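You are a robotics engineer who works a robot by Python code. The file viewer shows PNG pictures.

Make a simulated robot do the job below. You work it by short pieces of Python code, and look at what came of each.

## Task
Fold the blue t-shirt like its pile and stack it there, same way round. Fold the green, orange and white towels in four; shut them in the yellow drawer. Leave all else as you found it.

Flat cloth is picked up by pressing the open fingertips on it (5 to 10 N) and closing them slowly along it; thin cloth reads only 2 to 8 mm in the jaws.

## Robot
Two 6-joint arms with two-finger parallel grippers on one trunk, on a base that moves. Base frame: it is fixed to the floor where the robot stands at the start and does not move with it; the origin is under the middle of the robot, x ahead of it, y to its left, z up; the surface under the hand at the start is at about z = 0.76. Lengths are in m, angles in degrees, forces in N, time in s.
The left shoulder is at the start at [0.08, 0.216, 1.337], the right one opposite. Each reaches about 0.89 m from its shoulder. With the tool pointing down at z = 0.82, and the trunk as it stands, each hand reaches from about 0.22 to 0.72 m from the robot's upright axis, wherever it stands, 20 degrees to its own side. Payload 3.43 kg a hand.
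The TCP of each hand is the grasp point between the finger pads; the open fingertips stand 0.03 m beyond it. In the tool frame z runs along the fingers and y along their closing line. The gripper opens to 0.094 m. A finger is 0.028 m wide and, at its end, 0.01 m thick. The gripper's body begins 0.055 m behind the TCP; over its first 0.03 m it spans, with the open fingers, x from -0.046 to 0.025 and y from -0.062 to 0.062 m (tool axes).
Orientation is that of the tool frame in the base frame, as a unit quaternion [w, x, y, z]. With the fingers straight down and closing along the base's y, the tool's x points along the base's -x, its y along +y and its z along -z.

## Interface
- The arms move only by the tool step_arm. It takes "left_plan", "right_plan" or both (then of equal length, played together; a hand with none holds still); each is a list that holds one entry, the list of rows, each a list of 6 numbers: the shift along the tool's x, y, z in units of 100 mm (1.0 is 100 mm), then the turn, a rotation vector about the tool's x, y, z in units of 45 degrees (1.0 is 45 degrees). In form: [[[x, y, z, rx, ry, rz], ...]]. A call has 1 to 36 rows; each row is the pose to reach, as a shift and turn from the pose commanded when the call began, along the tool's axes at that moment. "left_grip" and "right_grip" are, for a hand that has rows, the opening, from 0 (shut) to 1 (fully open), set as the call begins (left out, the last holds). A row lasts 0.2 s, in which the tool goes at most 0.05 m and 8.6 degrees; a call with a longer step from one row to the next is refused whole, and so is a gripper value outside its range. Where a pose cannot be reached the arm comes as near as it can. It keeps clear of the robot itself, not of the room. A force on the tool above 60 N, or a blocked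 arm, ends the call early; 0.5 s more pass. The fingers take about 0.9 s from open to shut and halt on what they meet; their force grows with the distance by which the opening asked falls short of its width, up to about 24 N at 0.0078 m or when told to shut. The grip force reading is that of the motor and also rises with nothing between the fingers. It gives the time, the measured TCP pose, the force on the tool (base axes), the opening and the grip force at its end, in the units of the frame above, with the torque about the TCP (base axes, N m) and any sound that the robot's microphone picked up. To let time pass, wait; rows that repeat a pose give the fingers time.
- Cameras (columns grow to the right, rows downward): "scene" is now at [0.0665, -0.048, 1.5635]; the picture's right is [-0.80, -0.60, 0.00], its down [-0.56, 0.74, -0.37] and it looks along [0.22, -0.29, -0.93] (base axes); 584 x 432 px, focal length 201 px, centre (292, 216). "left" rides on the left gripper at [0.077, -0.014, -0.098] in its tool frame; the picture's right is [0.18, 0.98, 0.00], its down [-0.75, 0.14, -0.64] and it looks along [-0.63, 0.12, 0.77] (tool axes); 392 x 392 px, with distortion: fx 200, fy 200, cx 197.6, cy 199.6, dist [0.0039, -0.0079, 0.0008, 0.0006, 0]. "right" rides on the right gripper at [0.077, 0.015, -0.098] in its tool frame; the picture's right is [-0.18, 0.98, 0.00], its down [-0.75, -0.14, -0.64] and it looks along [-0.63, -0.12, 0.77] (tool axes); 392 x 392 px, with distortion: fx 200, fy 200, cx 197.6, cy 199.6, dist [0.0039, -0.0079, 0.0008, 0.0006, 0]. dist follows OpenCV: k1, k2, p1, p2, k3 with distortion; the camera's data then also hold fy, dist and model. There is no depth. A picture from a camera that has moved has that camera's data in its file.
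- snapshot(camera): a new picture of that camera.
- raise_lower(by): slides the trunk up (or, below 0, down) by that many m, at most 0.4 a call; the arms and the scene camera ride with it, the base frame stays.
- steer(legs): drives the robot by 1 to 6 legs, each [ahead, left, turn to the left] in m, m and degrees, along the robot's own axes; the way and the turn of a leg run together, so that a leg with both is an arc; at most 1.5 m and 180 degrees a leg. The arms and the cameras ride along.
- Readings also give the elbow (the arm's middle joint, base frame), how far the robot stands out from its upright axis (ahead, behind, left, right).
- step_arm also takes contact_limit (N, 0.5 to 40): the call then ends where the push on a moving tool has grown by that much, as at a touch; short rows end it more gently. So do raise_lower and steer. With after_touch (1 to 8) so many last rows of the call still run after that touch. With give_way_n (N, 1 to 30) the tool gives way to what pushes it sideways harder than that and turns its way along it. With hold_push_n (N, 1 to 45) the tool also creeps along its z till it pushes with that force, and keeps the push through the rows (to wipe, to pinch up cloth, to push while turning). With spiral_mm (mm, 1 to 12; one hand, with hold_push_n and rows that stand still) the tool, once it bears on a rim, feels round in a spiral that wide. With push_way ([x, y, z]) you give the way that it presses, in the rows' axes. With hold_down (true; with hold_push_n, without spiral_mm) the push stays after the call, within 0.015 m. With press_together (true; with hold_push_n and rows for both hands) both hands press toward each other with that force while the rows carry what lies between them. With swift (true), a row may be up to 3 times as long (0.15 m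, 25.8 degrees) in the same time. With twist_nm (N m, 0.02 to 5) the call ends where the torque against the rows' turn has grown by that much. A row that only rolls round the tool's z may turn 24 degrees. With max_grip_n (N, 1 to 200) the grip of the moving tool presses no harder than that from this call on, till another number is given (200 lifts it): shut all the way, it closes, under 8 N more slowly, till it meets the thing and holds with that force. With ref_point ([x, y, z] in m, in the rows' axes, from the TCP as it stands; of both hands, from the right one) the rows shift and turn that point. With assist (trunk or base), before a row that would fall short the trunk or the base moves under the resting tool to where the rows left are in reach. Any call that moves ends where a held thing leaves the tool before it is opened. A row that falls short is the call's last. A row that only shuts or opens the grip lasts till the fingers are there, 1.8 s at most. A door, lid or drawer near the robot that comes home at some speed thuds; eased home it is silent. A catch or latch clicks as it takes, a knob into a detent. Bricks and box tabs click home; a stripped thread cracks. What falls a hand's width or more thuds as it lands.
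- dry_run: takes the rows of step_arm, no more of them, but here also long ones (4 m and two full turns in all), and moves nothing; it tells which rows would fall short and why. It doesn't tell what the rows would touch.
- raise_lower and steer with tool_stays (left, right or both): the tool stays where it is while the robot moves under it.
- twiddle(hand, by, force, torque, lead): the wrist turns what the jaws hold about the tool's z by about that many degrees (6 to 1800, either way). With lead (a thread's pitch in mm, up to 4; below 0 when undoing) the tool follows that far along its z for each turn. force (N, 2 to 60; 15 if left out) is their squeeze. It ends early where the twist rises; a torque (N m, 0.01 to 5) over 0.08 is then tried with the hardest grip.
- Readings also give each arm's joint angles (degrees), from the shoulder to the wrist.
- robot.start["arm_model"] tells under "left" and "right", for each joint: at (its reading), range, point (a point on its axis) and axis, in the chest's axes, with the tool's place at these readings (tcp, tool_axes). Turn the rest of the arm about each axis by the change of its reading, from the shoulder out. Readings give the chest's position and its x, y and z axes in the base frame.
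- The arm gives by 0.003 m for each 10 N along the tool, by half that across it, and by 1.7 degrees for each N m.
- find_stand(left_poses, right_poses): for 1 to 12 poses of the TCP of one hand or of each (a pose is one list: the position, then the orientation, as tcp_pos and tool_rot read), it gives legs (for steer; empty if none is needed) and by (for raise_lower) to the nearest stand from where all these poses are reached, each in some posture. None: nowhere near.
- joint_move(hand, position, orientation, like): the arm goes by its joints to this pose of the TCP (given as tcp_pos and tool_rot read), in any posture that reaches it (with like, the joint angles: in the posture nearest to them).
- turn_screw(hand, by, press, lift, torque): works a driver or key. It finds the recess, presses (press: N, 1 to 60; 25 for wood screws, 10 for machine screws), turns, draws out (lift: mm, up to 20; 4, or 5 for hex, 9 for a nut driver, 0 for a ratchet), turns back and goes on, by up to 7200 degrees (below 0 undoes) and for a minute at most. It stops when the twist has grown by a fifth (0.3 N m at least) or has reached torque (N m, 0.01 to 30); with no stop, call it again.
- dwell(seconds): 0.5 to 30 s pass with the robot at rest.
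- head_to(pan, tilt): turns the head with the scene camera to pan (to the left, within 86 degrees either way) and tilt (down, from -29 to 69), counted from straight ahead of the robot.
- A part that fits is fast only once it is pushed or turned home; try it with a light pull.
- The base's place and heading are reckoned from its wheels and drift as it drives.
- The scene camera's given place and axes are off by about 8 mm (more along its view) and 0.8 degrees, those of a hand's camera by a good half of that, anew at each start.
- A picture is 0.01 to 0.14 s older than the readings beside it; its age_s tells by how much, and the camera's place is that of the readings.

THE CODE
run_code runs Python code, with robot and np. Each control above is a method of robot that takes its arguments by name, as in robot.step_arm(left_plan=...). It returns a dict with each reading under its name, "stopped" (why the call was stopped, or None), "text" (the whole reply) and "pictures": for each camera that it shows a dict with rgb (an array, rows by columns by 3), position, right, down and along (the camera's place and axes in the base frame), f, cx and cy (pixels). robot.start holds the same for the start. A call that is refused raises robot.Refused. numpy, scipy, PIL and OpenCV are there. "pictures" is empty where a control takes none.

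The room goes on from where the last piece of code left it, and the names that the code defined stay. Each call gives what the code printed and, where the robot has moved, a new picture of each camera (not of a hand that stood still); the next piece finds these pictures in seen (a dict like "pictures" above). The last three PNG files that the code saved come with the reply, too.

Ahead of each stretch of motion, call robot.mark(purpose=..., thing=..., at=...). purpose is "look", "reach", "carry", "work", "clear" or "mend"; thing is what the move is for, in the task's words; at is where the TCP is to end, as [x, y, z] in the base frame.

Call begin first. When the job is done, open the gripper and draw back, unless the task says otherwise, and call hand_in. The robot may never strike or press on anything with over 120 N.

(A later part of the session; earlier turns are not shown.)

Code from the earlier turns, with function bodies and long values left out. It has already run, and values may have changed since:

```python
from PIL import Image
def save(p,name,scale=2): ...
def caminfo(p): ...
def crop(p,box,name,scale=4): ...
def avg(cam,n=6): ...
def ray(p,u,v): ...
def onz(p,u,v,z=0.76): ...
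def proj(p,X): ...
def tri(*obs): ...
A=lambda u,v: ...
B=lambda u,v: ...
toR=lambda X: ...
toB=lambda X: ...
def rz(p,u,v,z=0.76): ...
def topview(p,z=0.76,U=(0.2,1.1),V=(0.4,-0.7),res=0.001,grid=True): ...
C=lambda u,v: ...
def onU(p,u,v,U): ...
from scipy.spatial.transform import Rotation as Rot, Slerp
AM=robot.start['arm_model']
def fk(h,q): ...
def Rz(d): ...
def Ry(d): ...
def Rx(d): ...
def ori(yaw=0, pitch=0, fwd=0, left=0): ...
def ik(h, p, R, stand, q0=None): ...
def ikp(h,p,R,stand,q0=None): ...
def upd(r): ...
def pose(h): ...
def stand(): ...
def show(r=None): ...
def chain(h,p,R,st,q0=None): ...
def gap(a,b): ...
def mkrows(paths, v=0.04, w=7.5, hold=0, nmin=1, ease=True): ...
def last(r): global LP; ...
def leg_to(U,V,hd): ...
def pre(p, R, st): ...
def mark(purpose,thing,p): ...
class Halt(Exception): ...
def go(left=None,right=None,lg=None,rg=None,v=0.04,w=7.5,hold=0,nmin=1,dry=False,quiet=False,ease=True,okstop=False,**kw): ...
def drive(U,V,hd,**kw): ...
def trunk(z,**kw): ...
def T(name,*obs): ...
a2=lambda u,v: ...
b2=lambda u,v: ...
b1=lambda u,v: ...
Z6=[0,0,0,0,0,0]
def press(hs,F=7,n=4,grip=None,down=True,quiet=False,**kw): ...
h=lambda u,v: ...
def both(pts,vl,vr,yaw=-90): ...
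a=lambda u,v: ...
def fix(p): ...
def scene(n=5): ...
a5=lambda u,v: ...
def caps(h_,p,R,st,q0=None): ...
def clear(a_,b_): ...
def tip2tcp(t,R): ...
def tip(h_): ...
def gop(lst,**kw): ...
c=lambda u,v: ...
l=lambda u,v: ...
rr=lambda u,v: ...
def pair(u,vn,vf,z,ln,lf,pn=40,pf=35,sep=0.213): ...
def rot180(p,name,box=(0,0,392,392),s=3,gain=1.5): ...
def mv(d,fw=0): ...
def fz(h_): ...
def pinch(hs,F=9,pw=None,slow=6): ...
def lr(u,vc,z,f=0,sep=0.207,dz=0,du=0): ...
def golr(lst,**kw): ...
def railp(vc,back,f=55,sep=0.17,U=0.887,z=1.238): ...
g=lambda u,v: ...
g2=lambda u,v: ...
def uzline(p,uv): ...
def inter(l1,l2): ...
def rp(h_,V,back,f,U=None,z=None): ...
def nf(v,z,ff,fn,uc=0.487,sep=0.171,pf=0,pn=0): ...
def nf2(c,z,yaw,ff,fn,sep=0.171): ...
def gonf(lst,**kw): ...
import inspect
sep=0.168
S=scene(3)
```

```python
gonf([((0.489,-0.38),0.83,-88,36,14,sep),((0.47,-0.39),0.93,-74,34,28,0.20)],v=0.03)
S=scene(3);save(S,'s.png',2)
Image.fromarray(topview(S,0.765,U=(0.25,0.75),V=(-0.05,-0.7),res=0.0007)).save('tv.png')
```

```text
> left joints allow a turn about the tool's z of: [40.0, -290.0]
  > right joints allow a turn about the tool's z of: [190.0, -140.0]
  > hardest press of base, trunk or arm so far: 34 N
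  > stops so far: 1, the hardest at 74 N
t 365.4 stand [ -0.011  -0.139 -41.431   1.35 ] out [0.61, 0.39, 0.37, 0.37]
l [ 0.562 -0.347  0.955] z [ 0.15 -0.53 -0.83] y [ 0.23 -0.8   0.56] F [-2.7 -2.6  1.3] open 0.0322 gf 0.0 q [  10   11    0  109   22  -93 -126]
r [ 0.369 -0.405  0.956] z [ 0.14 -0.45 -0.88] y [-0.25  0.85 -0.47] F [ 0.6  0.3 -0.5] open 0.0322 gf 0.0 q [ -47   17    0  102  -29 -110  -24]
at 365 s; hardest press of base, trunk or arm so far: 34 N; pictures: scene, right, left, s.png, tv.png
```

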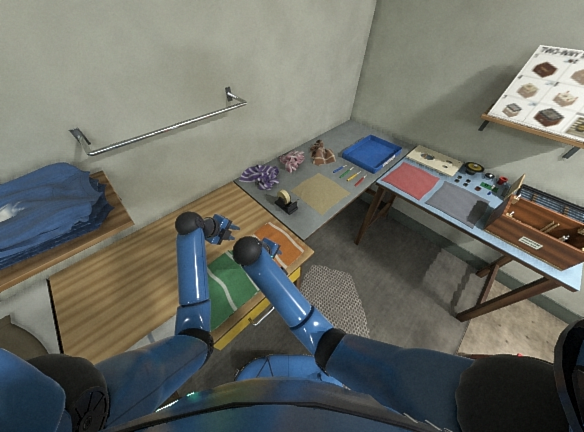

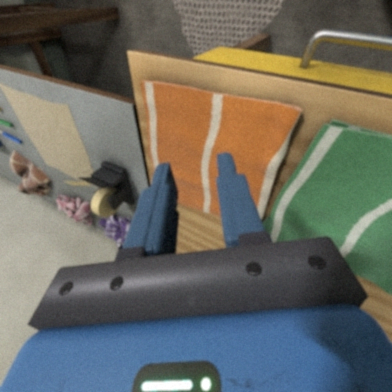

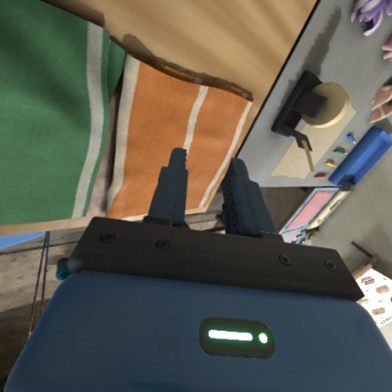

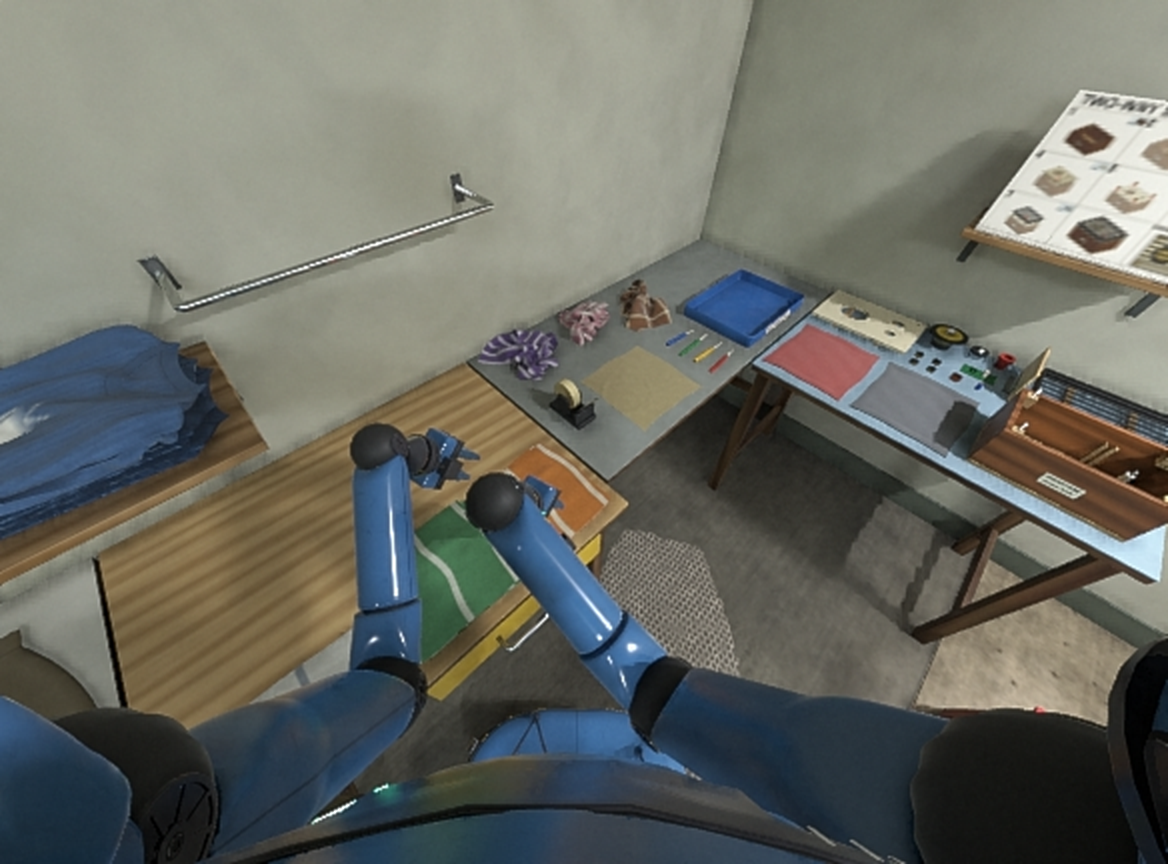

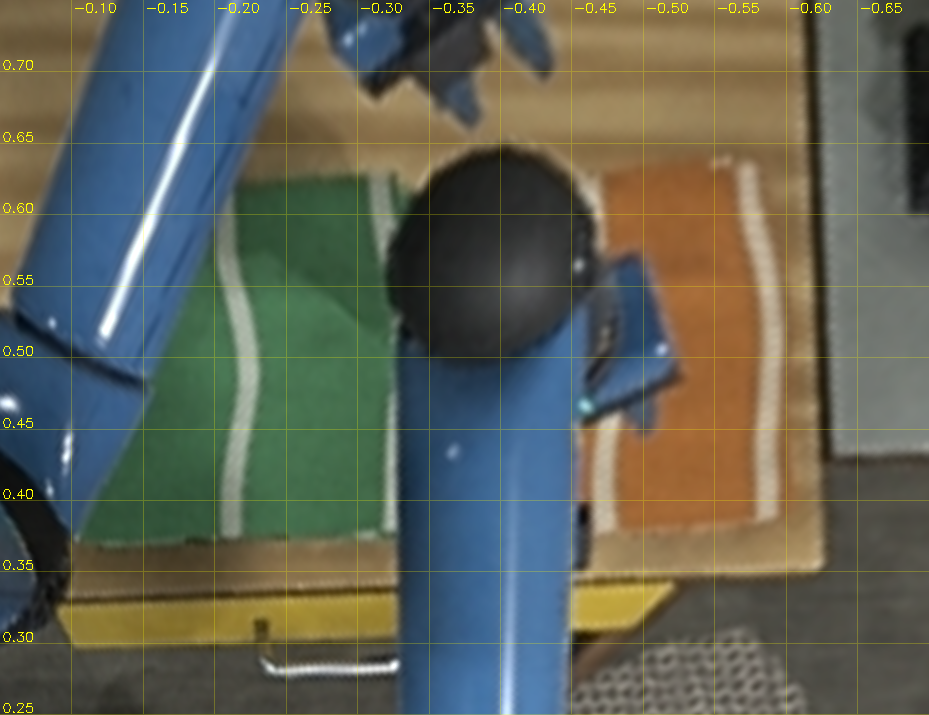

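```python
R1=avg('right',3)
rot180(R1,'or.png',box=(272,0,392,120),s=7,gain=1.2)
crop(S,(200,250,320,360),'c.png',8)
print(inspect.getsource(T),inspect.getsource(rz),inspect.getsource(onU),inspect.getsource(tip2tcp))
print(np.array(AM['right']['range']))
```

```text
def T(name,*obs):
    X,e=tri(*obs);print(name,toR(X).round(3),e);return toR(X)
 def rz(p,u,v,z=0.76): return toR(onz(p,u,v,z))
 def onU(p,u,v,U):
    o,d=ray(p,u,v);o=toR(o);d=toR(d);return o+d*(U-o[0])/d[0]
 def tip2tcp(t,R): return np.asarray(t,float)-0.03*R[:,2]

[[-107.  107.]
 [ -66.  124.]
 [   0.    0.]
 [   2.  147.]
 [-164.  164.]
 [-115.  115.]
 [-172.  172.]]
at 365 s; hardest press of base, trunk or arm so far: 34 N; pictures: or.png, c.png
```

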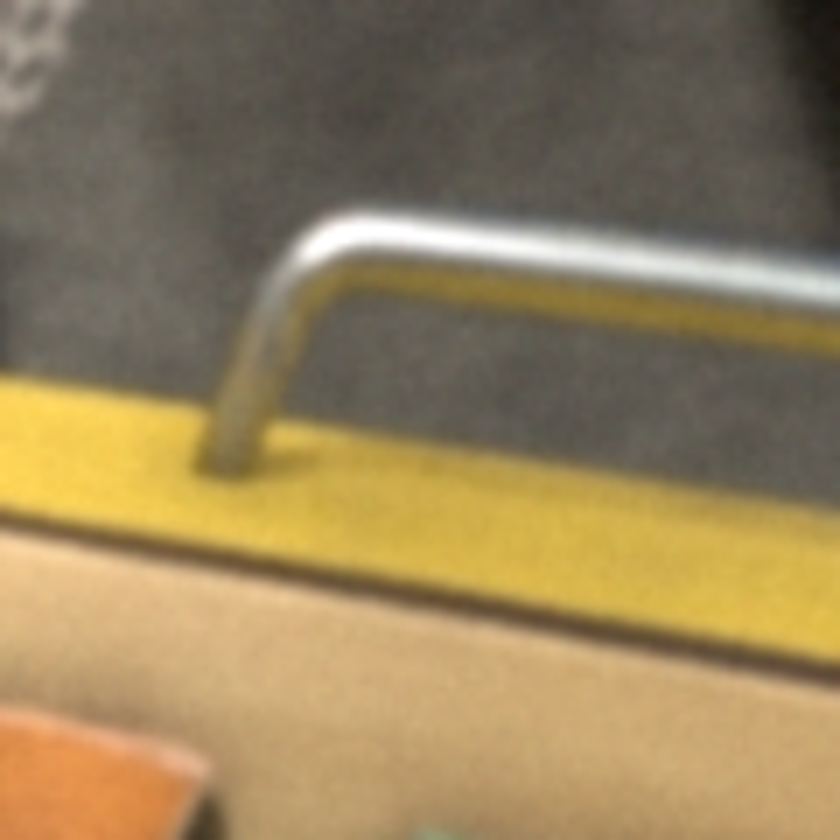

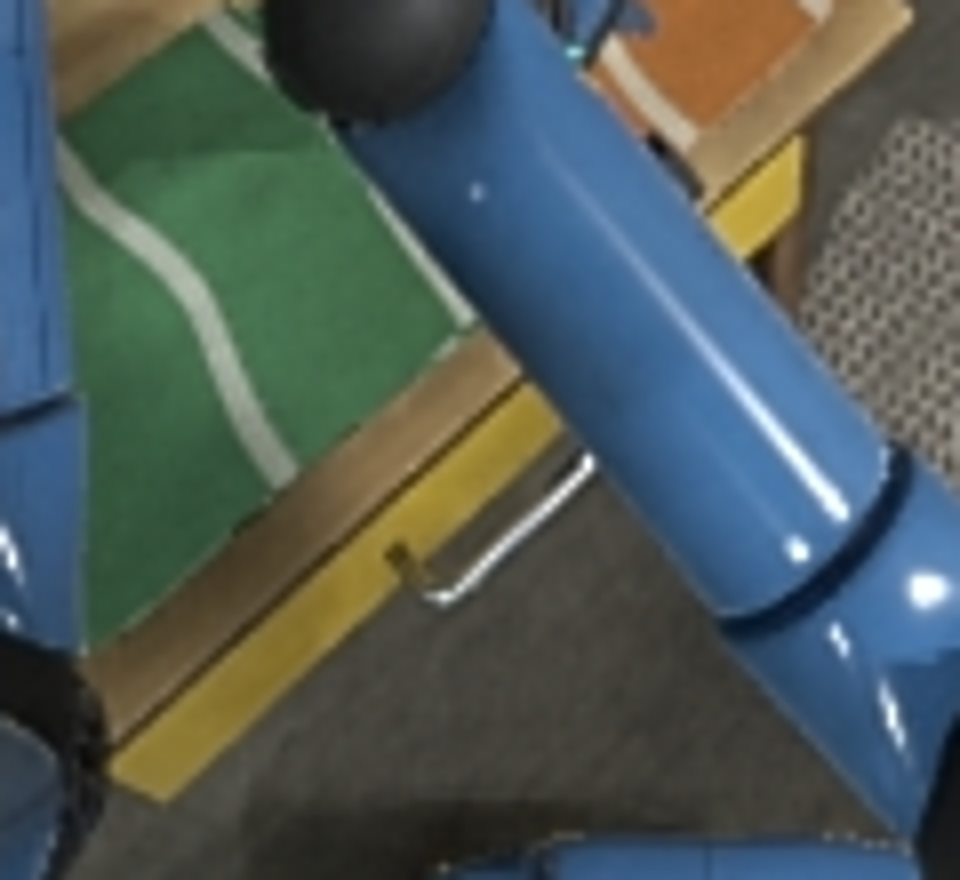

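```python
gr=lambda u,v:(R1,272+u/7,v/7)
T('post base',gr(227,462),(S,555/2,590/2))
T('bend',gr(320,250),(S,563/2,601/2))
for nm,(u,v) in dict(lpost=(398,553),lbend=(440,598),botl=(165,802),topl=(108,772),botr=(803,207),topr=(806,135)).items():
    print(nm,[onU(S,200+u/8,250+v/8,U).round(3) for U in (0.295,0.335,0.345)])
print('edge',rz(S,200+108/8,250+742/8),rz(S,200+910/8,250+12/8))
for st in [(-0.28,-0.10,0,1.22),(-0.33,-0.10,0,1.2),(-0.25,-0.05,0,1.25),(-0.2,-0.05,0,1.25)]:
    print(st)
    for f in (60,):
        q=None
        for U in (0.31,0.2,0.1,0.0):
            R=ori(90,0,f);q=ikp('right',tip2tcp([U,-0.32,0.67],R),R,st,q)
```

```text
post base [ 0.352 -0.389  0.633] [0.0056, 0.0056]
bend [ 0.317 -0.387  0.64 ] [0.0033, 0.0033]
lpost [array([ 0.295, -0.233,  0.816]), array([ 0.335, -0.235,  0.678]), array([ 0.345, -0.236,  0.643])]
lbend [array([ 0.295, -0.239,  0.71 ]), array([ 0.335, -0.242,  0.552]), array([ 0.345, -0.243,  0.513])]
botl [array([ 0.295, -0.103,  0.764]), array([ 0.335, -0.082,  0.616]), array([ 0.345, -0.077,  0.579])]
topl [array([ 0.295, -0.103,  0.851]), array([ 0.335, -0.083,  0.719]), array([ 0.345, -0.077,  0.686])]
botr [array([ 0.295, -0.481,  0.807]), array([ 0.335, -0.527,  0.666]), array([ 0.345, -0.538,  0.631])]
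topr [array([ 0.295, -0.478,  0.894]), array([ 0.335, -0.523,  0.769]), array([ 0.345, -0.534,  0.738])]
edge [ 0.3329 -0.0945  0.76  ] [ 0.354  -0.6265  0.76  ]
(-0.28, -0.1, 0, 1.22)
r [ 0.284 -0.32   0.685] q [  1.  -7.   0.  91.   2. -24. -92.] err 0.000 elb [-0.21 -0.32  0.86] wr [ 0.11 -0.32  0.79]
r [ 0.174 -0.32   0.685] q [  1. -24.   0. 105.   3. -21. -94.] err 0.000 elb [-0.31 -0.31  0.87] wr [-0.   -0.32  0.79]
r [ 0.074 -0.32   0.685] q [   3.  -39.    0.  112.   10.  -14. -101.] err 0.000 elb [-0.4  -0.31  0.91] wr [-0.1  -0.32  0.79]
r [-0.026 -0.32   0.685] q [-53. -53.   0. 114. -75. -46.  12.] err 0.000 elb [-0.36 -0.53  0.97] wr [-0.2  -0.32  0.79]
(-0.33, -0.1, 0, 1.2)
r [ 0.284 -0.32   0.685] q [  1.   1.   0.  87.   1. -28. -92.] err 0.000 elb [-0.21 -0.32  0.84] wr [ 0.11 -0.32  0.79]
r [ 0.174 -0.32   0.685] q [  1. -17.   0. 103.   2. -27. -92.] err 0.000 elb [-0.32 -0.31  0.84] wr [-0.   -0.32  0.79]
r [ 0.074 -0.32   0.685] q [  2. -32.   0. 113.   4. -21. -95.] err 0.000 elb [-0.41 -0.31  0.87] wr [-0.1  -0.32  0.79]
r [-0.026 -0.32   0.685] q [   5.  -47.    0.  118.   23.  -12. -116.] err 0.000 elb [-0.49 -0.29  0.93] wr [-0.2  -0.32  0.79]
(-0.25, -0.05, 0, 1.25)
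r [ 0.284 -0.32   0.685] q [  11.   -9.    0.   88.   27.  -21. -121.] err 0.000 elb [-0.19 -0.26  0.89] wr [ 0.11 -0.32  0.79]
r [ 0.174 -0.32   0.685] q [  18.  -25.    0.  100.   45.  -22. -142.] err 0.000 elb [-0.29 -0.23  0.91] wr [-0.   -0.32  0.79]
r [ 0.074 -0.32   0.685] q [  36.  -38.    0.  107.   66.  -33. -172.] err 0.005 elb [-0.33 -0.15  0.94] wr [-0.1  -0.32  0.79]
r [-0.026 -0.32   0.685] q [ -58.  -57.    0.  107.   97.   48. -151.] err 0.000 elb [-0.32 -0.51  1.02] wr [-0.2  -0.32  0.79]
(-0.2, -0.05, 0, 1.25)
r [ 0.284 -0.32   0.685] q [  13.  -17.    0.   94.   33.  -21. -128.] err 0.000 elb [-0.19 -0.25  0.89] wr [ 0.11 -0.32  0.79]
r [ 0.174 -0.32   0.685] q [  25.  -32.    0.  104.   58.  -25. -159.] err 0.000 elb [-0.27 -0.2   0.92] wr [-0.   -0.32  0.79]
r [ 0.074 -0.32   0.685] q [  43.  -44.    0.  111.   62.  -36. -172.] err 0.026 elb [-0.29 -0.11  0.96] wr [-0.08 -0.3   0.81]
r [-0.026 -0.32   0.685] q [ -33.  -60.    0.  105.   71.   30. -140.] err 0.000 elb [-0.37 -0.43  1.04] wr [-0.2  -0.32  0.79]
at 365 s; hardest press of base, trunk or arm so far: 34 N; pictures: none, as the robot has not moved
```

```python
mark('reach','yellow drawer',[0.29,-0.315,0.67])
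drive(-0.33,-0.10,1.8)
S0=scene(3)
trunk(1.2)
S=scene(4);save(S,'s.png',2)
Image.fromarray(topview(S,0.76,U=(0.2,0.75),V=(0.3,-0.7),res=0.001)).save('tv.png')
```

```text
> hardest press of base, trunk or arm so far: 34 N
  > stops so far: 1, the hardest at 74 N
t 367.9 stand [-0.328 -0.102  2.624  1.35 ] out [0.61, 0.34, 0.38, 0.35]
l [0.227 0.146 0.954] z [ 0.48 -0.28 -0.83] y [ 0.72 -0.42  0.55] F [-1.8 -2.6  0.4] open 0.0322 gf 0.1 q [  10   11    0  109   22  -93 -126]
r [ 0.129 -0.029  0.955] z [ 0.41 -0.23 -0.88] y [-0.77  0.44 -0.47] F [-0.9 -1.3  2. ] open 0.0322 gf 0.1 q [ -47   17    0  102  -29 -110  -24]
  > hardest press of base, trunk or arm so far: 34 N
  > stops so far: 1, the hardest at 74 N
t 370.3 stand [-0.331 -0.103  2.624  1.2  ] out [0.61, 0.34, 0.38, 0.35]
l [0.226 0.146 0.807] z [ 0.48 -0.28 -0.83] y [ 0.72 -0.42  0.56] F [ 0.5 -2.6  0. ] open 0.0322 gf 0.2 q [  10   11    0  109   22  -94 -126]
r [ 0.127 -0.029  0.807] z [ 0.41 -0.23 -0.88] y [-0.77  0.44 -0.47] F [ 1.2 -0.7  2.2] open 0.0322 gf 0.0 q [ -47   17    0  102  -29 -110  -24]
at 370 s; hardest press of base, trunk or arm so far: 34 N; pictures: scene, right, left, s.png, tv.png
```

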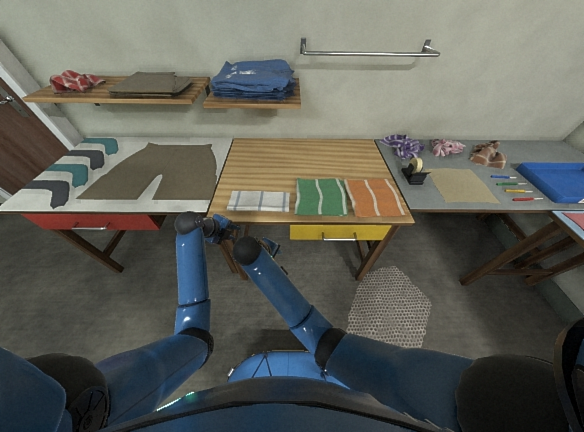

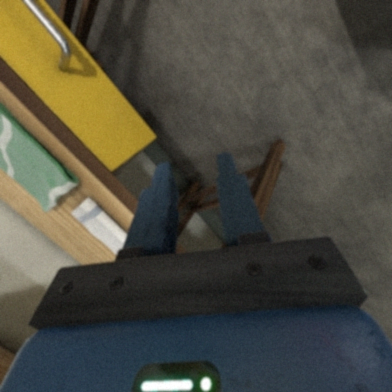

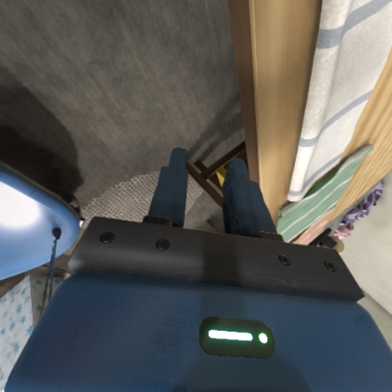

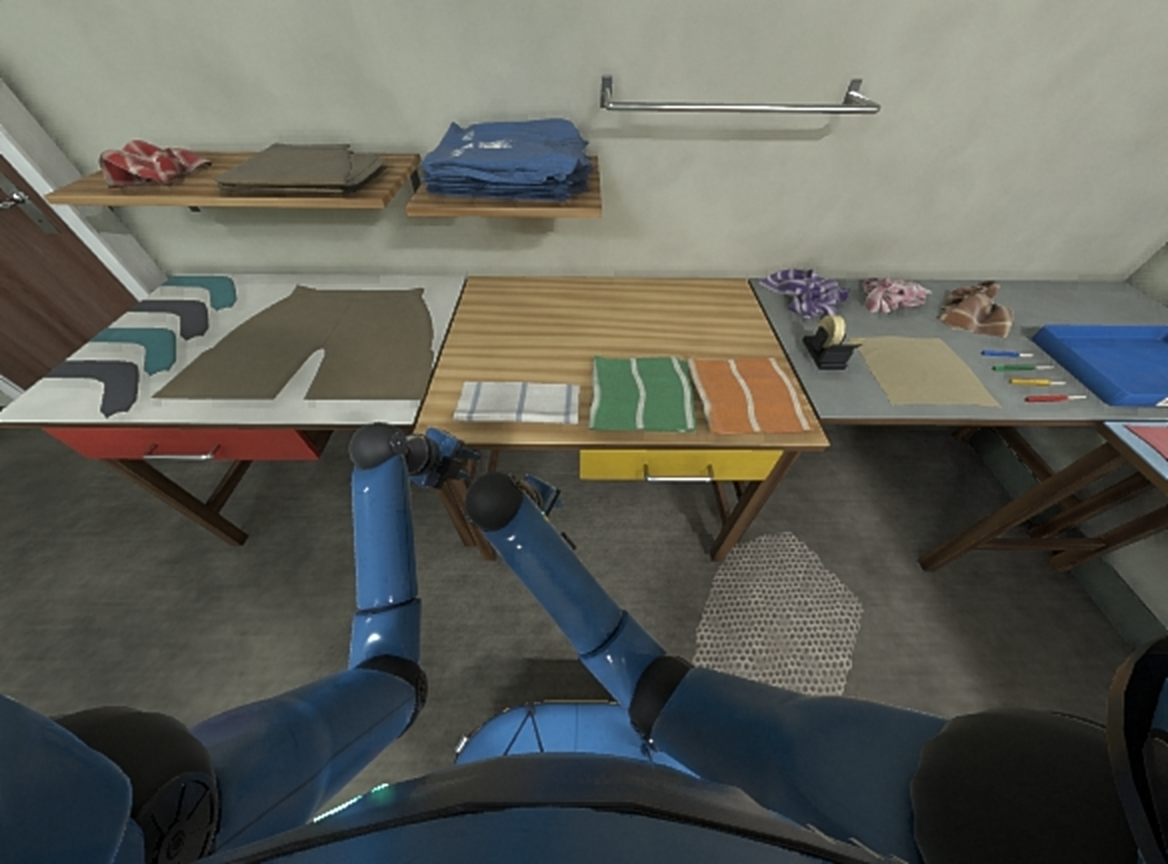

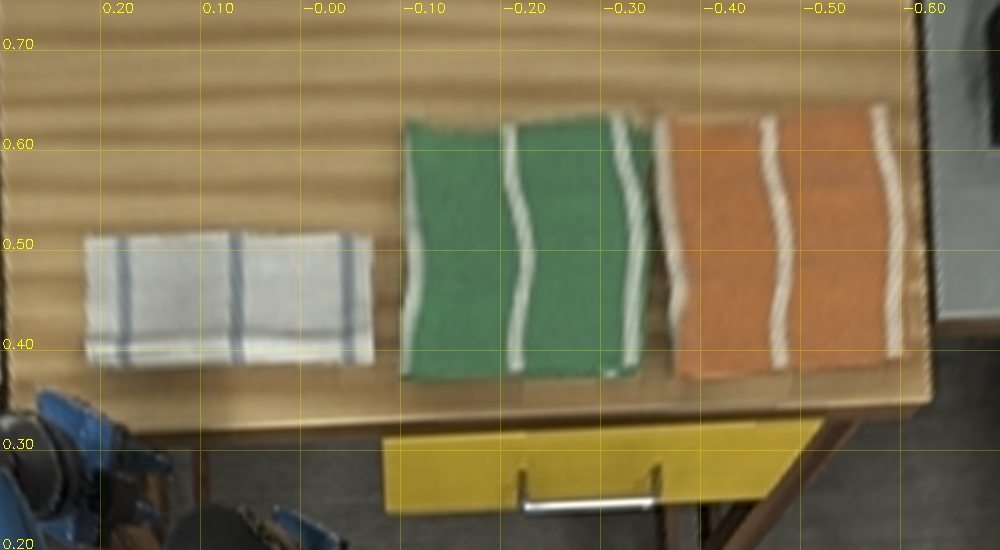

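```python
S=scene(6);R1=avg('right',4)
crop(S,(280,210,400,260),'c.png',10)
crop(S,(195,50,315,115),'c2.png',10)
rot180(R1,'or.png',box=(0,0,170,180),s=5,gain=1.3)
```

```text
at 370 s; hardest press of base, trunk or arm so far: 34 N; pictures: c.png, c2.png, or.png
```

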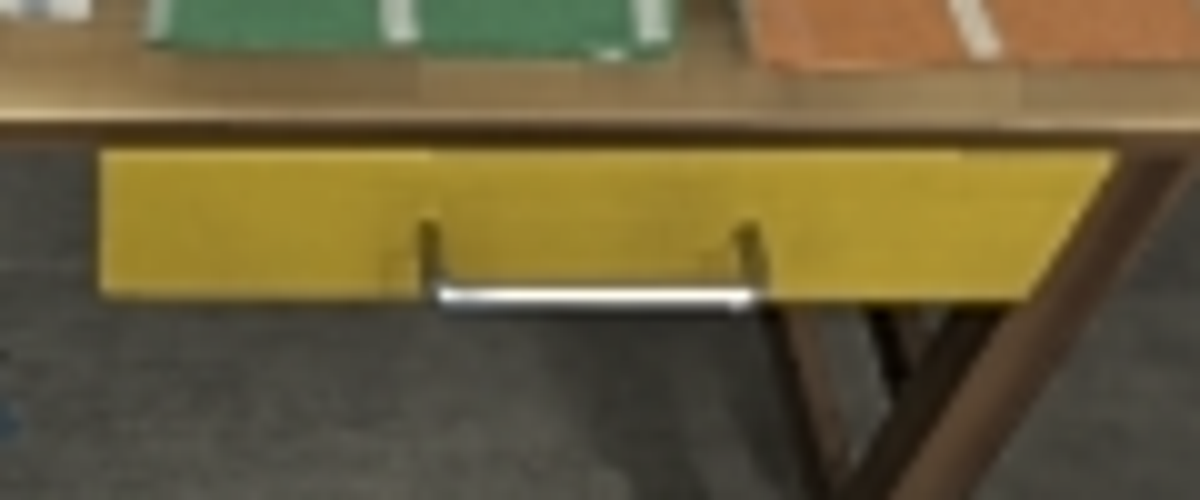

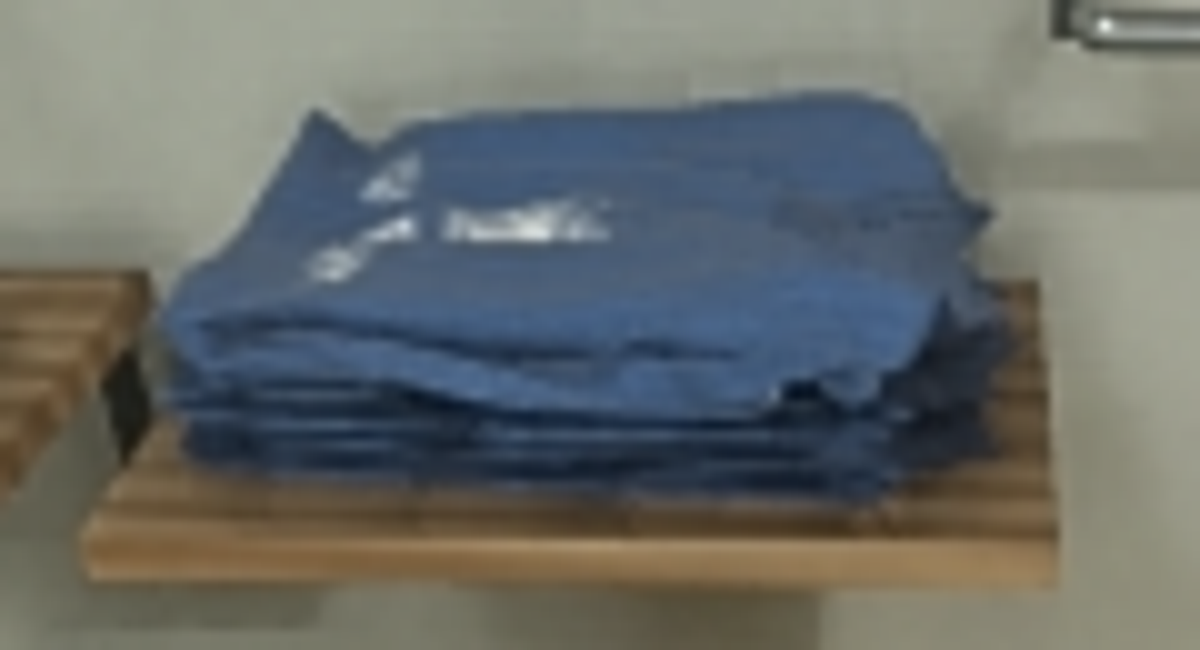

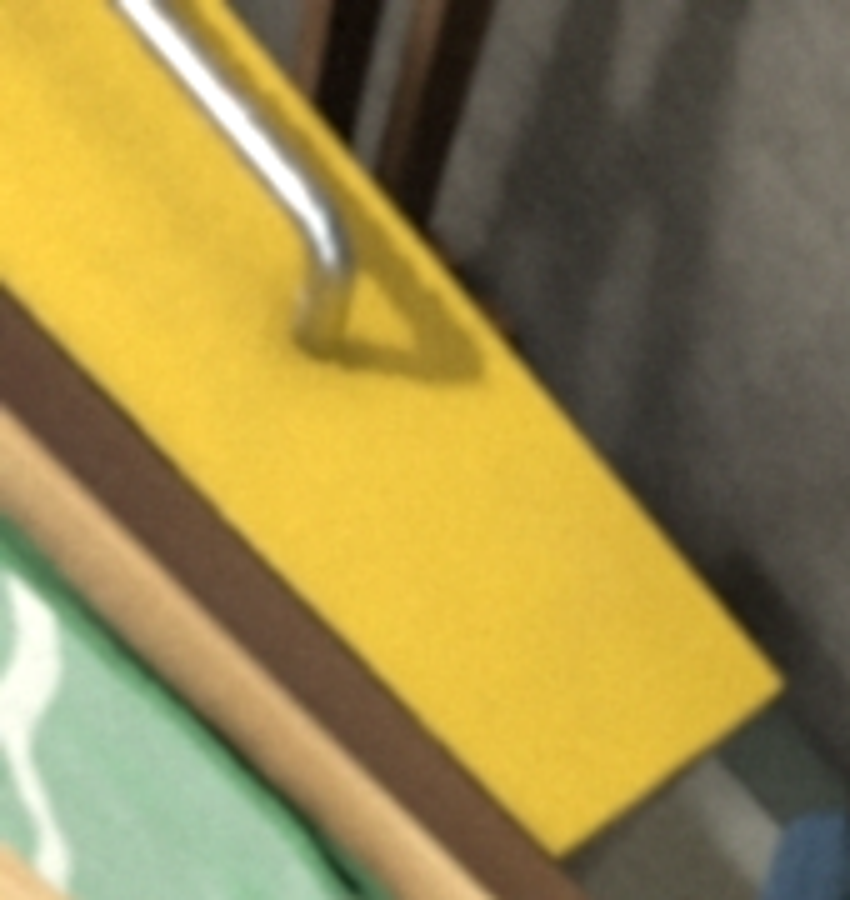

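```python
gs=lambda u,v:(S,280+u/10,210+v/10); gr=lambda u,v:(R1,u/5,v/5)
T('lpost',gs(428,228),gr(320,340))
T('lbend',gs(437,297),gr(335,255))
T('topl',gs(100,150),gr(560,860))
T('botl',gs(100,295),gr(785,685))
for nm,(u,v) in dict(rpost=(748,230),rbend=(760,300),botr=(1028,300),topr=(1118,152),mid=(598,299)).items():
    print(nm,[onU(*gs(u,v),U).round(3) for U in (0.295,0.305,0.34,0.35)])
print('edge',rz(*gs(0,122)),rz(*gs(1190,130)))
```

```text
lpost [ 0.342 -0.238  0.667] [0.0019, 0.0019]
lbend [ 0.303 -0.238  0.671] [0.0043, 0.0043]
topl [ 0.331 -0.08   0.732] [0.003, 0.003]
botl [ 0.331 -0.081  0.615] [0.0025, 0.0025]
rpost [array([ 0.295, -0.366,  0.739]), array([ 0.305, -0.371,  0.725]), array([ 0.34 , -0.388,  0.676]), array([ 0.35 , -0.393,  0.662])]
rbend [array([ 0.295, -0.384,  0.685]), array([ 0.305, -0.39 ,  0.67 ]), array([ 0.34 , -0.409,  0.618]), array([ 0.35 , -0.414,  0.603])]
botr [array([ 0.295, -0.502,  0.693]), array([ 0.305, -0.51 ,  0.678]), array([ 0.34 , -0.537,  0.627]), array([ 0.35 , -0.545,  0.612])]
topr [array([ 0.295, -0.5  ,  0.803]), array([ 0.305, -0.507,  0.79 ]), array([ 0.34 , -0.534,  0.746]), array([ 0.35 , -0.542,  0.733])]
mid [array([ 0.295, -0.312,  0.681]), array([ 0.305, -0.316,  0.666]), array([ 0.34 , -0.33 ,  0.613]), array([ 0.35 , -0.334,  0.598])]
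edge [ 0.3225 -0.0399  0.76  ] [ 0.3424 -0.5607  0.76  ]
at 370 s; hardest press of base, trunk or arm so far: 34 N; pictures: none, as the robot has not moved
```

```python
TH=2.2
BAR=np.array([0.303,-0.314,0.670]);dU=Rz(TH)@np.array([1.,0,0])
def hp(back,pull=0,f=55,bar=None):
    R=Rz(TH)@ori(90,0,f);b=BAR if bar is None else bar
    return (tip2tcp(b-pull*dU-back*R[:,2],R),R)
mark('reach','yellow drawer',hp(-0.018)[0])
Rm=Rz(-8)@ori(90,0,47)
go(right=[(tip2tcp([0.205,-0.24,0.745],Rm),Rm),hp(0.025)],v=0.035,rg=0.38)
R2=avg('right',3);rot180(R2,'or.png',box=(80,40,320,280),s=4,gain=1.3)
```

```text
> right joints allow a turn about the tool's z of: [260.0, -70.0]
  > hardest press of base, trunk or arm so far: 34 N
  > stops so far: 1, the hardest at 74 N
t 373.0 stand [-0.331 -0.103  2.618  1.2  ] out [0.62, 0.34, 0.38, 0.35]
l [0.225 0.146 0.806] z [ 0.48 -0.28 -0.83] y [ 0.72 -0.42  0.56] F [-0.8 -2.3 -0.1] open 0.0322 gf 0.1 q [  10   11    0  109   22  -93 -126]
r [ 0.258 -0.317  0.701] z [ 0.82  0.02 -0.57] y [-0.57 -0.02 -0.82] F [-2.1  0.5  2.2] open 0.0362 gf 0.1 q [  4  -4   0  98   4 -39 -95]
at 373 s; hardest press of base, trunk or arm so far: 34 N; pictures: scene, right, or.png
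```

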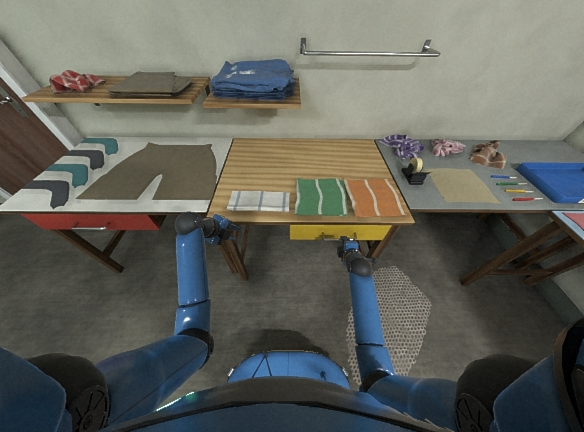

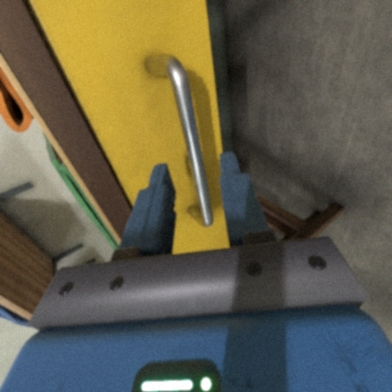

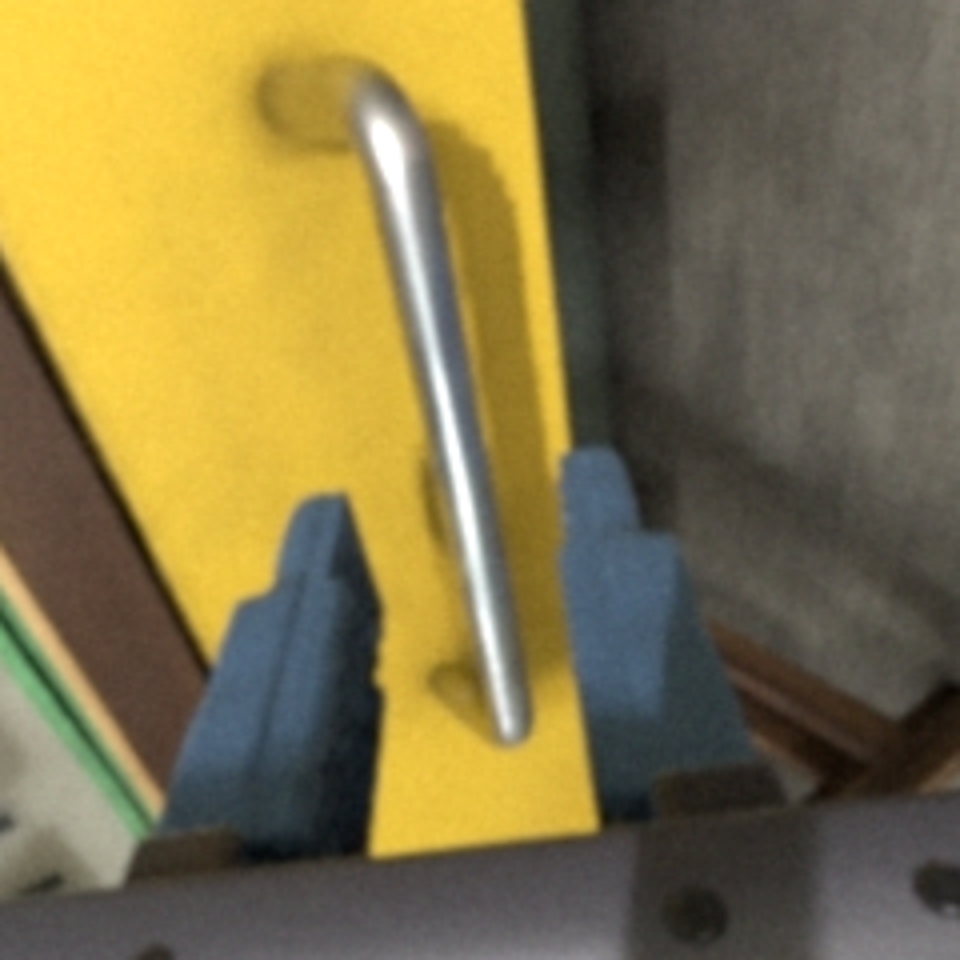

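```python
g3=lambda u,v:(R2,80+u/4,40+v/4)
a=T('lbend',gr(335,255),g3(513,735))
T('lpost',gr(320,340),g3(450,685))
b=T('rbend',gs(760,300),g3(385,95))
T('rpost',gs(748,230),g3(295,100))
p,R=pose('right')
for x in (a,b,BAR): print((x-tip('right'))@R)
print((proj(R2,toB(BAR))-[80,40])*4)
```

```text
lbend [ 0.301 -0.232  0.675] [0.0016, 0.0016]
lpost [ 0.331 -0.23   0.675] [0.0011, 0.0011]
rbend [ 0.297 -0.383  0.679] [0.0032, 0.0032]
rpost [ 0.336 -0.383  0.677] [0.0049, 0.0049]
[-0.0833 -0.005   0.0226]
[ 0.0678 -0.0024  0.013 ]
[-0.0014 -0.0004  0.0253]
[468.6173 461.1667]
at 373 s; hardest press of base, trunk or arm so far: 34 N; pictures: none, as the robot has not moved
```

```python
BAR=np.array([0.300,-0.315,0.675])
go(right=[hp(-0.017)],v=0.012,contact_limit=8,okstop=True)
r=upd(robot.step_arm(right_plan=[[Z6]*3],right_grip=0,max_grip_n=200));show(r)
R2=avg('right',2);rot180(R2,'or.png',box=(80,40,320,280),s=3,gain=1.3)
```

```text
> right joints allow a turn about the tool's z of: [270.0, -70.0]
  > hardest press of base, trunk or arm so far: 34 N
  > stops so far: 1, the hardest at 74 N
t 374.8 stand [-0.331 -0.103  2.624  1.2  ] out [0.65, 0.34, 0.38, 0.35]
l [0.225 0.146 0.806] z [ 0.48 -0.28 -0.83] y [ 0.72 -0.42  0.56] F [-0.8 -2.3 -0.2] open 0.0322 gf 0.1 q [  10   11    0  109   22  -93 -126]
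r [ 0.289 -0.315  0.682] z [ 0.82  0.04 -0.57] y [-0.57 -0.02 -0.82] F [-0.8 -1.4  3.1] open 0.0362 gf 0.1 q [  4   1   0  88   6 -35 -97]
  > right joints allow a turn about the tool's z of: [270.0, -70.0]
  > hardest press of base, trunk or arm so far: 34 N
  > stops so far: 1, the hardest at 74 N
t 376.2 stand [-0.331 -0.103  2.618  1.2  ] out [0.64, 0.34, 0.38, 0.35]
l [0.225 0.146 0.806] z [ 0.48 -0.28 -0.83] y [ 0.72 -0.42  0.56] F [-0.9 -2.4 -0.2] open 0.0322 gf 0.1 q [  10   11    0  109   22  -93 -126]
r [ 0.289 -0.315  0.681] z [ 0.82  0.04 -0.58] y [-0.58 -0.02 -0.82] F [-1.4 -0.1  3. ] open 0.0118 gf 24.1 q [  4   1   0  88   6 -35 -97]
at 376 s; hardest press of base, trunk or arm so far: 34 N; pictures: scene, right, or.png
```

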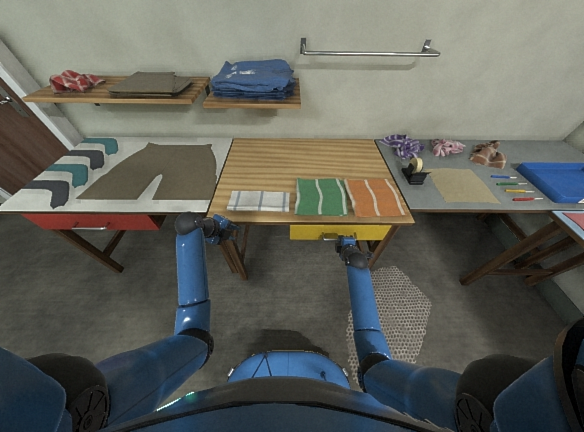

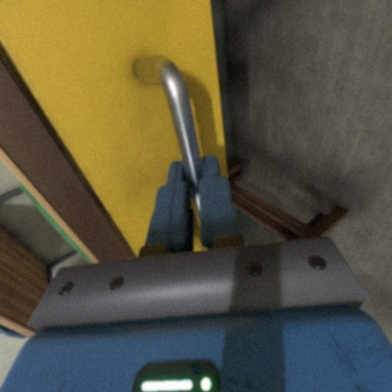

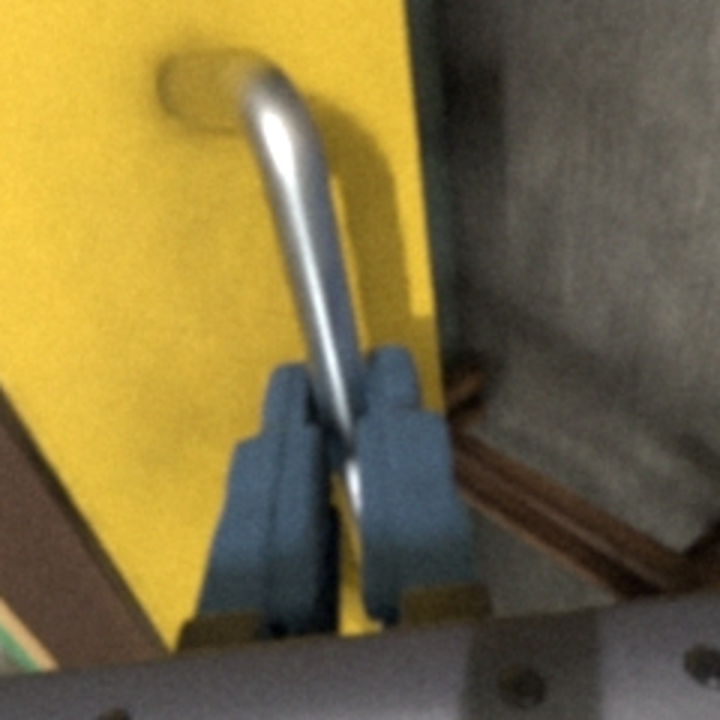

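```python
mark('work','yellow drawer',hp(-0.017,0.26)[0])
p0,R0=pose('right')
r=go(right=[(p0-0.26*dU,R0)],v=0.012,contact_limit=25,give_way_n=10,okstop=True)
print(r['text'][:600]); print(pose('right')[0]-p0)
S=scene(3);save(S,'s.png',2)
```

```text
> right hand out of reach, approached as far as the arm can: row 23 (row 23: the arm would meet the robot's body; short by 0.004 m and 0.0 degrees)
  > right joints allow a turn about the tool's z of: [290.0, -50.0]
  > hardest press of base, trunk or arm so far: 34 N
  > stops so far: 1, the hardest at 74 N
t 386.8 stand [-0.329 -0.103  2.63   1.2  ] out [0.61, 0.34, 0.38, 0.35]
l [0.226 0.146 0.805] z [ 0.48 -0.28 -0.83] y [ 0.72 -0.42  0.56] F [-0.1 -2.7  1.9] open 0.0322 gf 0.1 q [  10   11    0  109   22  -93 -126]
r [ 0.041 -0.326  0.681] z [ 0.82  0.05 -0.57] y [-0.57 -0.03 -0.82] F [13.3 -6.2  0.9] open 0.0118 gf 23.7 q [  14  -38    0  117   27  -28 -123]
Traceback (most recent call last):
  File "code119", line 3, in <module>
    r=go(right=[(p0-0.26*dU,R0)],v=0.012,contact_limit=25,give_way_n=10,okstop=True)
  File "code9", line 17, in go
    if bad: raise Halt('move ended early')
            ^^^^^^^^^^^^^^^^^^^^^^^^^^^^^^
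Halt: move ended early
at 387 s; hardest press of base, trunk or arm so far: 34 N; pictures: scene, right
```

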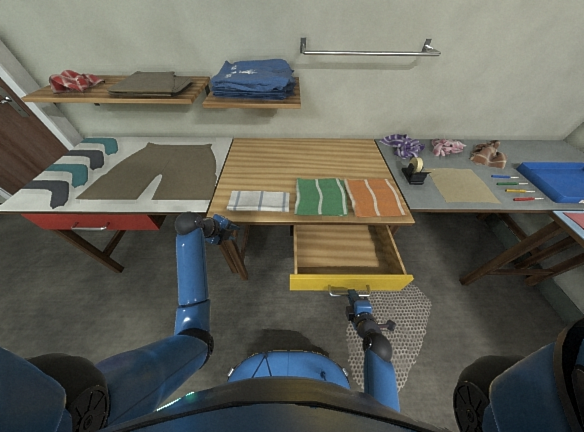

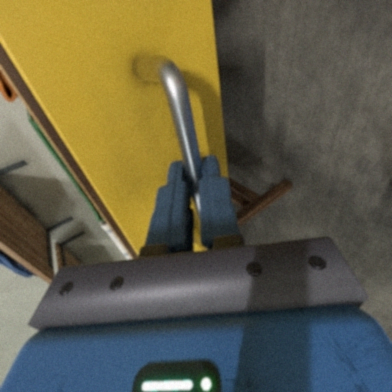

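```python
S=scene(6)
crop(S,(275,205,425,305),'c.png',8)
print(pose('right')[0]-p0)
```

```text
[-0.2484 -0.0114 -0.0001]
at 387 s; hardest press of base, trunk or arm so far: 34 N; pictures: c.png
```

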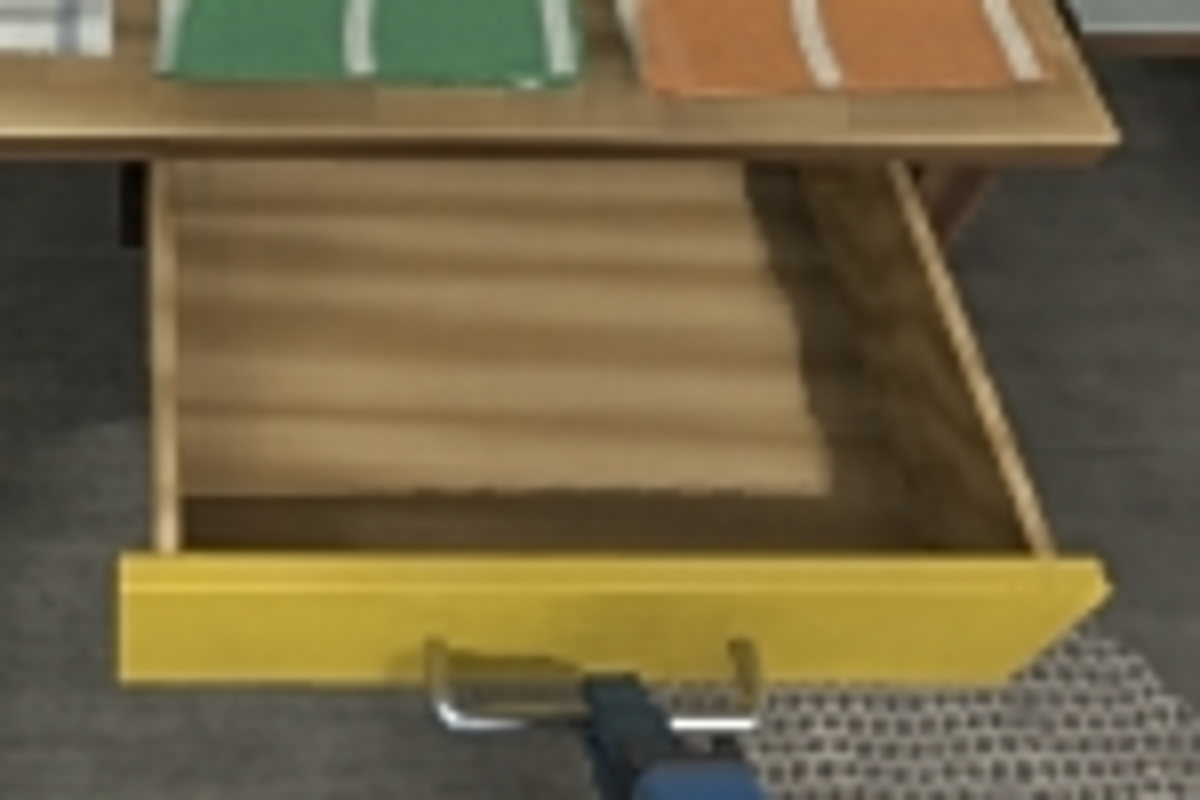

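```python
gs=lambda u,v:(S,275+u/8,205+v/8)
for nm,(u,v) in dict(ftl=(120,588),ftl_in=(120,552),ftr=(1112,594),ftr_in=(1097,560)).items(): print(nm,rz(*gs(u,v),0.732).round(3))
for nm,(u,v) in dict(l_in_f=(180,548),l_in_b=(174,165),r_in_f=(1033,553),r_in_b=(890,165)).items(): print(nm,rz(*gs(u,v),0.715).round(3),rz(*gs(u,v),0.725).round(3))
for z in (0.62,0.63,0.64): print('floor corner',z,rz(*gs(918,545),z).round(3),rz(*gs(795,165),z).round(3))
print(S['position'],toR(S['position']))
def tryp(st,lst,q=(None,None)):
    ql,qr=q
    for x in lst:
        (pl,Rl),(pr,Rr)=nf2(*x)
        ql,el,_,_=ik('left',pl,Rl,st,ql);qr,er,_,_=ik('right',pr,Rr,st,qr)
        print(x,'L',ql.round(0),'%.3f'%el,'R',qr.round(0),'%.3f'%er)
for st in [(-0.14,-0.25,2.2,1.30),(-0.14,-0.25,2.2,1.34)]:
    print(st)
    tryp(st,[((0.50,-0.222),0.765,2,0,0,0.17),((0.49,-0.222),0.90,2,12,12,0.17),((0.30,-0.25),0.90,2,20,20,0.17),((0.28,-0.25),0.76,2,10,10,0.17),((0.20,-0.25),0.66,2,15,15,0.17)])
```

```text
ftl [ 0.083 -0.095  0.732]
ftl_in [ 0.1   -0.094  0.732]
ftr [ 0.1   -0.554  0.732]
ftr_in [ 0.116 -0.553  0.732]
l_in_f [ 0.111 -0.122  0.715] [ 0.107 -0.122  0.725]
l_in_b [ 0.341 -0.114  0.715] [ 0.334 -0.114  0.725]
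r_in_f [ 0.126 -0.534  0.715] [ 0.122 -0.528  0.725]
r_in_b [ 0.36  -0.526  0.715] [ 0.353 -0.52   0.725]
floor corner 0.62 [ 0.172 -0.527  0.62 ] [ 0.432 -0.518  0.62 ]
floor corner 0.63 [ 0.168 -0.522  0.63 ] [ 0.424 -0.513  0.63 ]
floor corner 0.64 [ 0.163 -0.517  0.64 ] [ 0.416 -0.508  0.64 ]
[-0.2305 -0.0664  1.4501] [-0.2147 -0.1069  1.4501]
(-0.14, -0.25, 2.2, 1.3)
((0.5, -0.222), 0.765, 2, 0, 0, 0.17) L [-13.  39.   0.  49.  -0. -89. -77.] 0.000 R [-13.  40.   0.  49.   0. -89. -76.] 0.000
((0.49, -0.222), 0.9, 2, 12, 12, 0.17) L [ -14.   32.    0.   87.   -3. -107.  -77.] 0.000 R [ -15.   32.    0.   87.   -3. -107.  -76.] 0.000
((0.3, -0.25), 0.9, 2, 20, 20, 0.17) L [ -28.    2.    0.  129.  -10. -113.  -68.] 0.000 R [ -22.    0.    0.  131.   -8. -113.  -72.] 0.000
((0.28, -0.25), 0.76, 2, 10, 10, 0.17) L [-26.  -3.   0. 109.  -4. -98. -65.] 0.000 R [-21.  -5.   0. 112.  -4. -97. -70.] 0.000
((0.2, -0.25), 0.66, 2, 15, 15, 0.17) L [-36. -17.   0. 103.  -9. -75. -53.] 0.000 R [-31. -19.   0. 105.  -8. -73. -58.] 0.000
(-0.14, -0.25, 2.2, 1.34)
((0.5, -0.222), 0.765, 2, 0, 0, 0.17) L [-13.  42.   0.  37.   0. -79. -77.] 0.000 R [-13.  42.   0.  36.   0. -79. -76.] 0.000
((0.49, -0.222), 0.9, 2, 12, 12, 0.17) L [ -14.   29.    0.   83.   -3. -101.  -77.] 0.000 R [ -15.   30.    0.   83.   -3. -101.  -76.] 0.000
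((0.3, -0.25), 0.9, 2, 20, 20, 0.17) L [ -28.   -1.    0.  124.   -9. -105.  -66.] 0.000 R [ -22.   -3.    0.  127.   -8. -105.  -71.] 0.000
((0.28, -0.25), 0.76, 2, 10, 10, 0.17) L [-26.  -4.   0. 103.  -4. -90. -64.] 0.000 R [-21.  -6.   0. 105.  -4. -90. -69.] 0.000
((0.2, -0.25), 0.66, 2, 15, 15, 0.17) L [-36. -15.   0.  95.  -9. -68. -52.] 0.000 R [-31. -18.   0.  97.  -8. -66. -57.] 0.000
at 387 s; hardest press of base, trunk or arm so far: 34 N; pictures: none, as the robot has not moved
```

```python
TH=2.6
p1,R1_=pose('right');pl,Rl=pose('left')
(PL,RL),(PR,RR)=nf2((0.225,-0.078),0.81,TH,22,22,0.175)
Rm=Rz(TH)@ori(90,0,42)
pathR=[(p1-0.032*R1_[:,2]+np.array([0,-0.012,0.002]),R1_),(np.array([0.045,-0.32,0.775]),Rm),(PR,RR)]
Rlm=Slerp([0,1],Rot.from_matrix([Rl,RL]))
pathL=[(pl,Rl),(pl+(PL-pl)*0.3+np.array([0,0,0.008]),Rlm(0.3).as_matrix()),(PL,RL)]
go(left=pathL,right=pathR,v=0.03,dry=True)
```

```text
13 rows: right hand would fall short: row 1, 2, 3 (row 1: the arm would meet the robot's body; short by 0.019 m and 0.0 degrees; another posture of the arm reaches the last pose; with assist the robot looks for a place from which the rows are in reach)
at 387 s; hardest press of base, trunk or arm so far: 34 N; pictures: scene
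```

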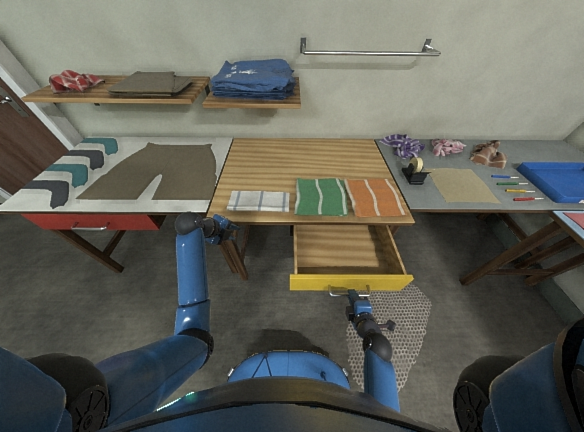

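```python
pathR=[(p1-0.032*R1_[:,2]+np.array([0,0.022,0.002]),R1_),(np.array([0.045,-0.29,0.775]),Rm),(PR,RR)]
d=go(left=pathL,right=pathR,v=0.03,dry=True)
```

```text
13 rows: every row is in reach
at 387 s; hardest press of base, trunk or arm so far: 34 N; pictures: scene
```

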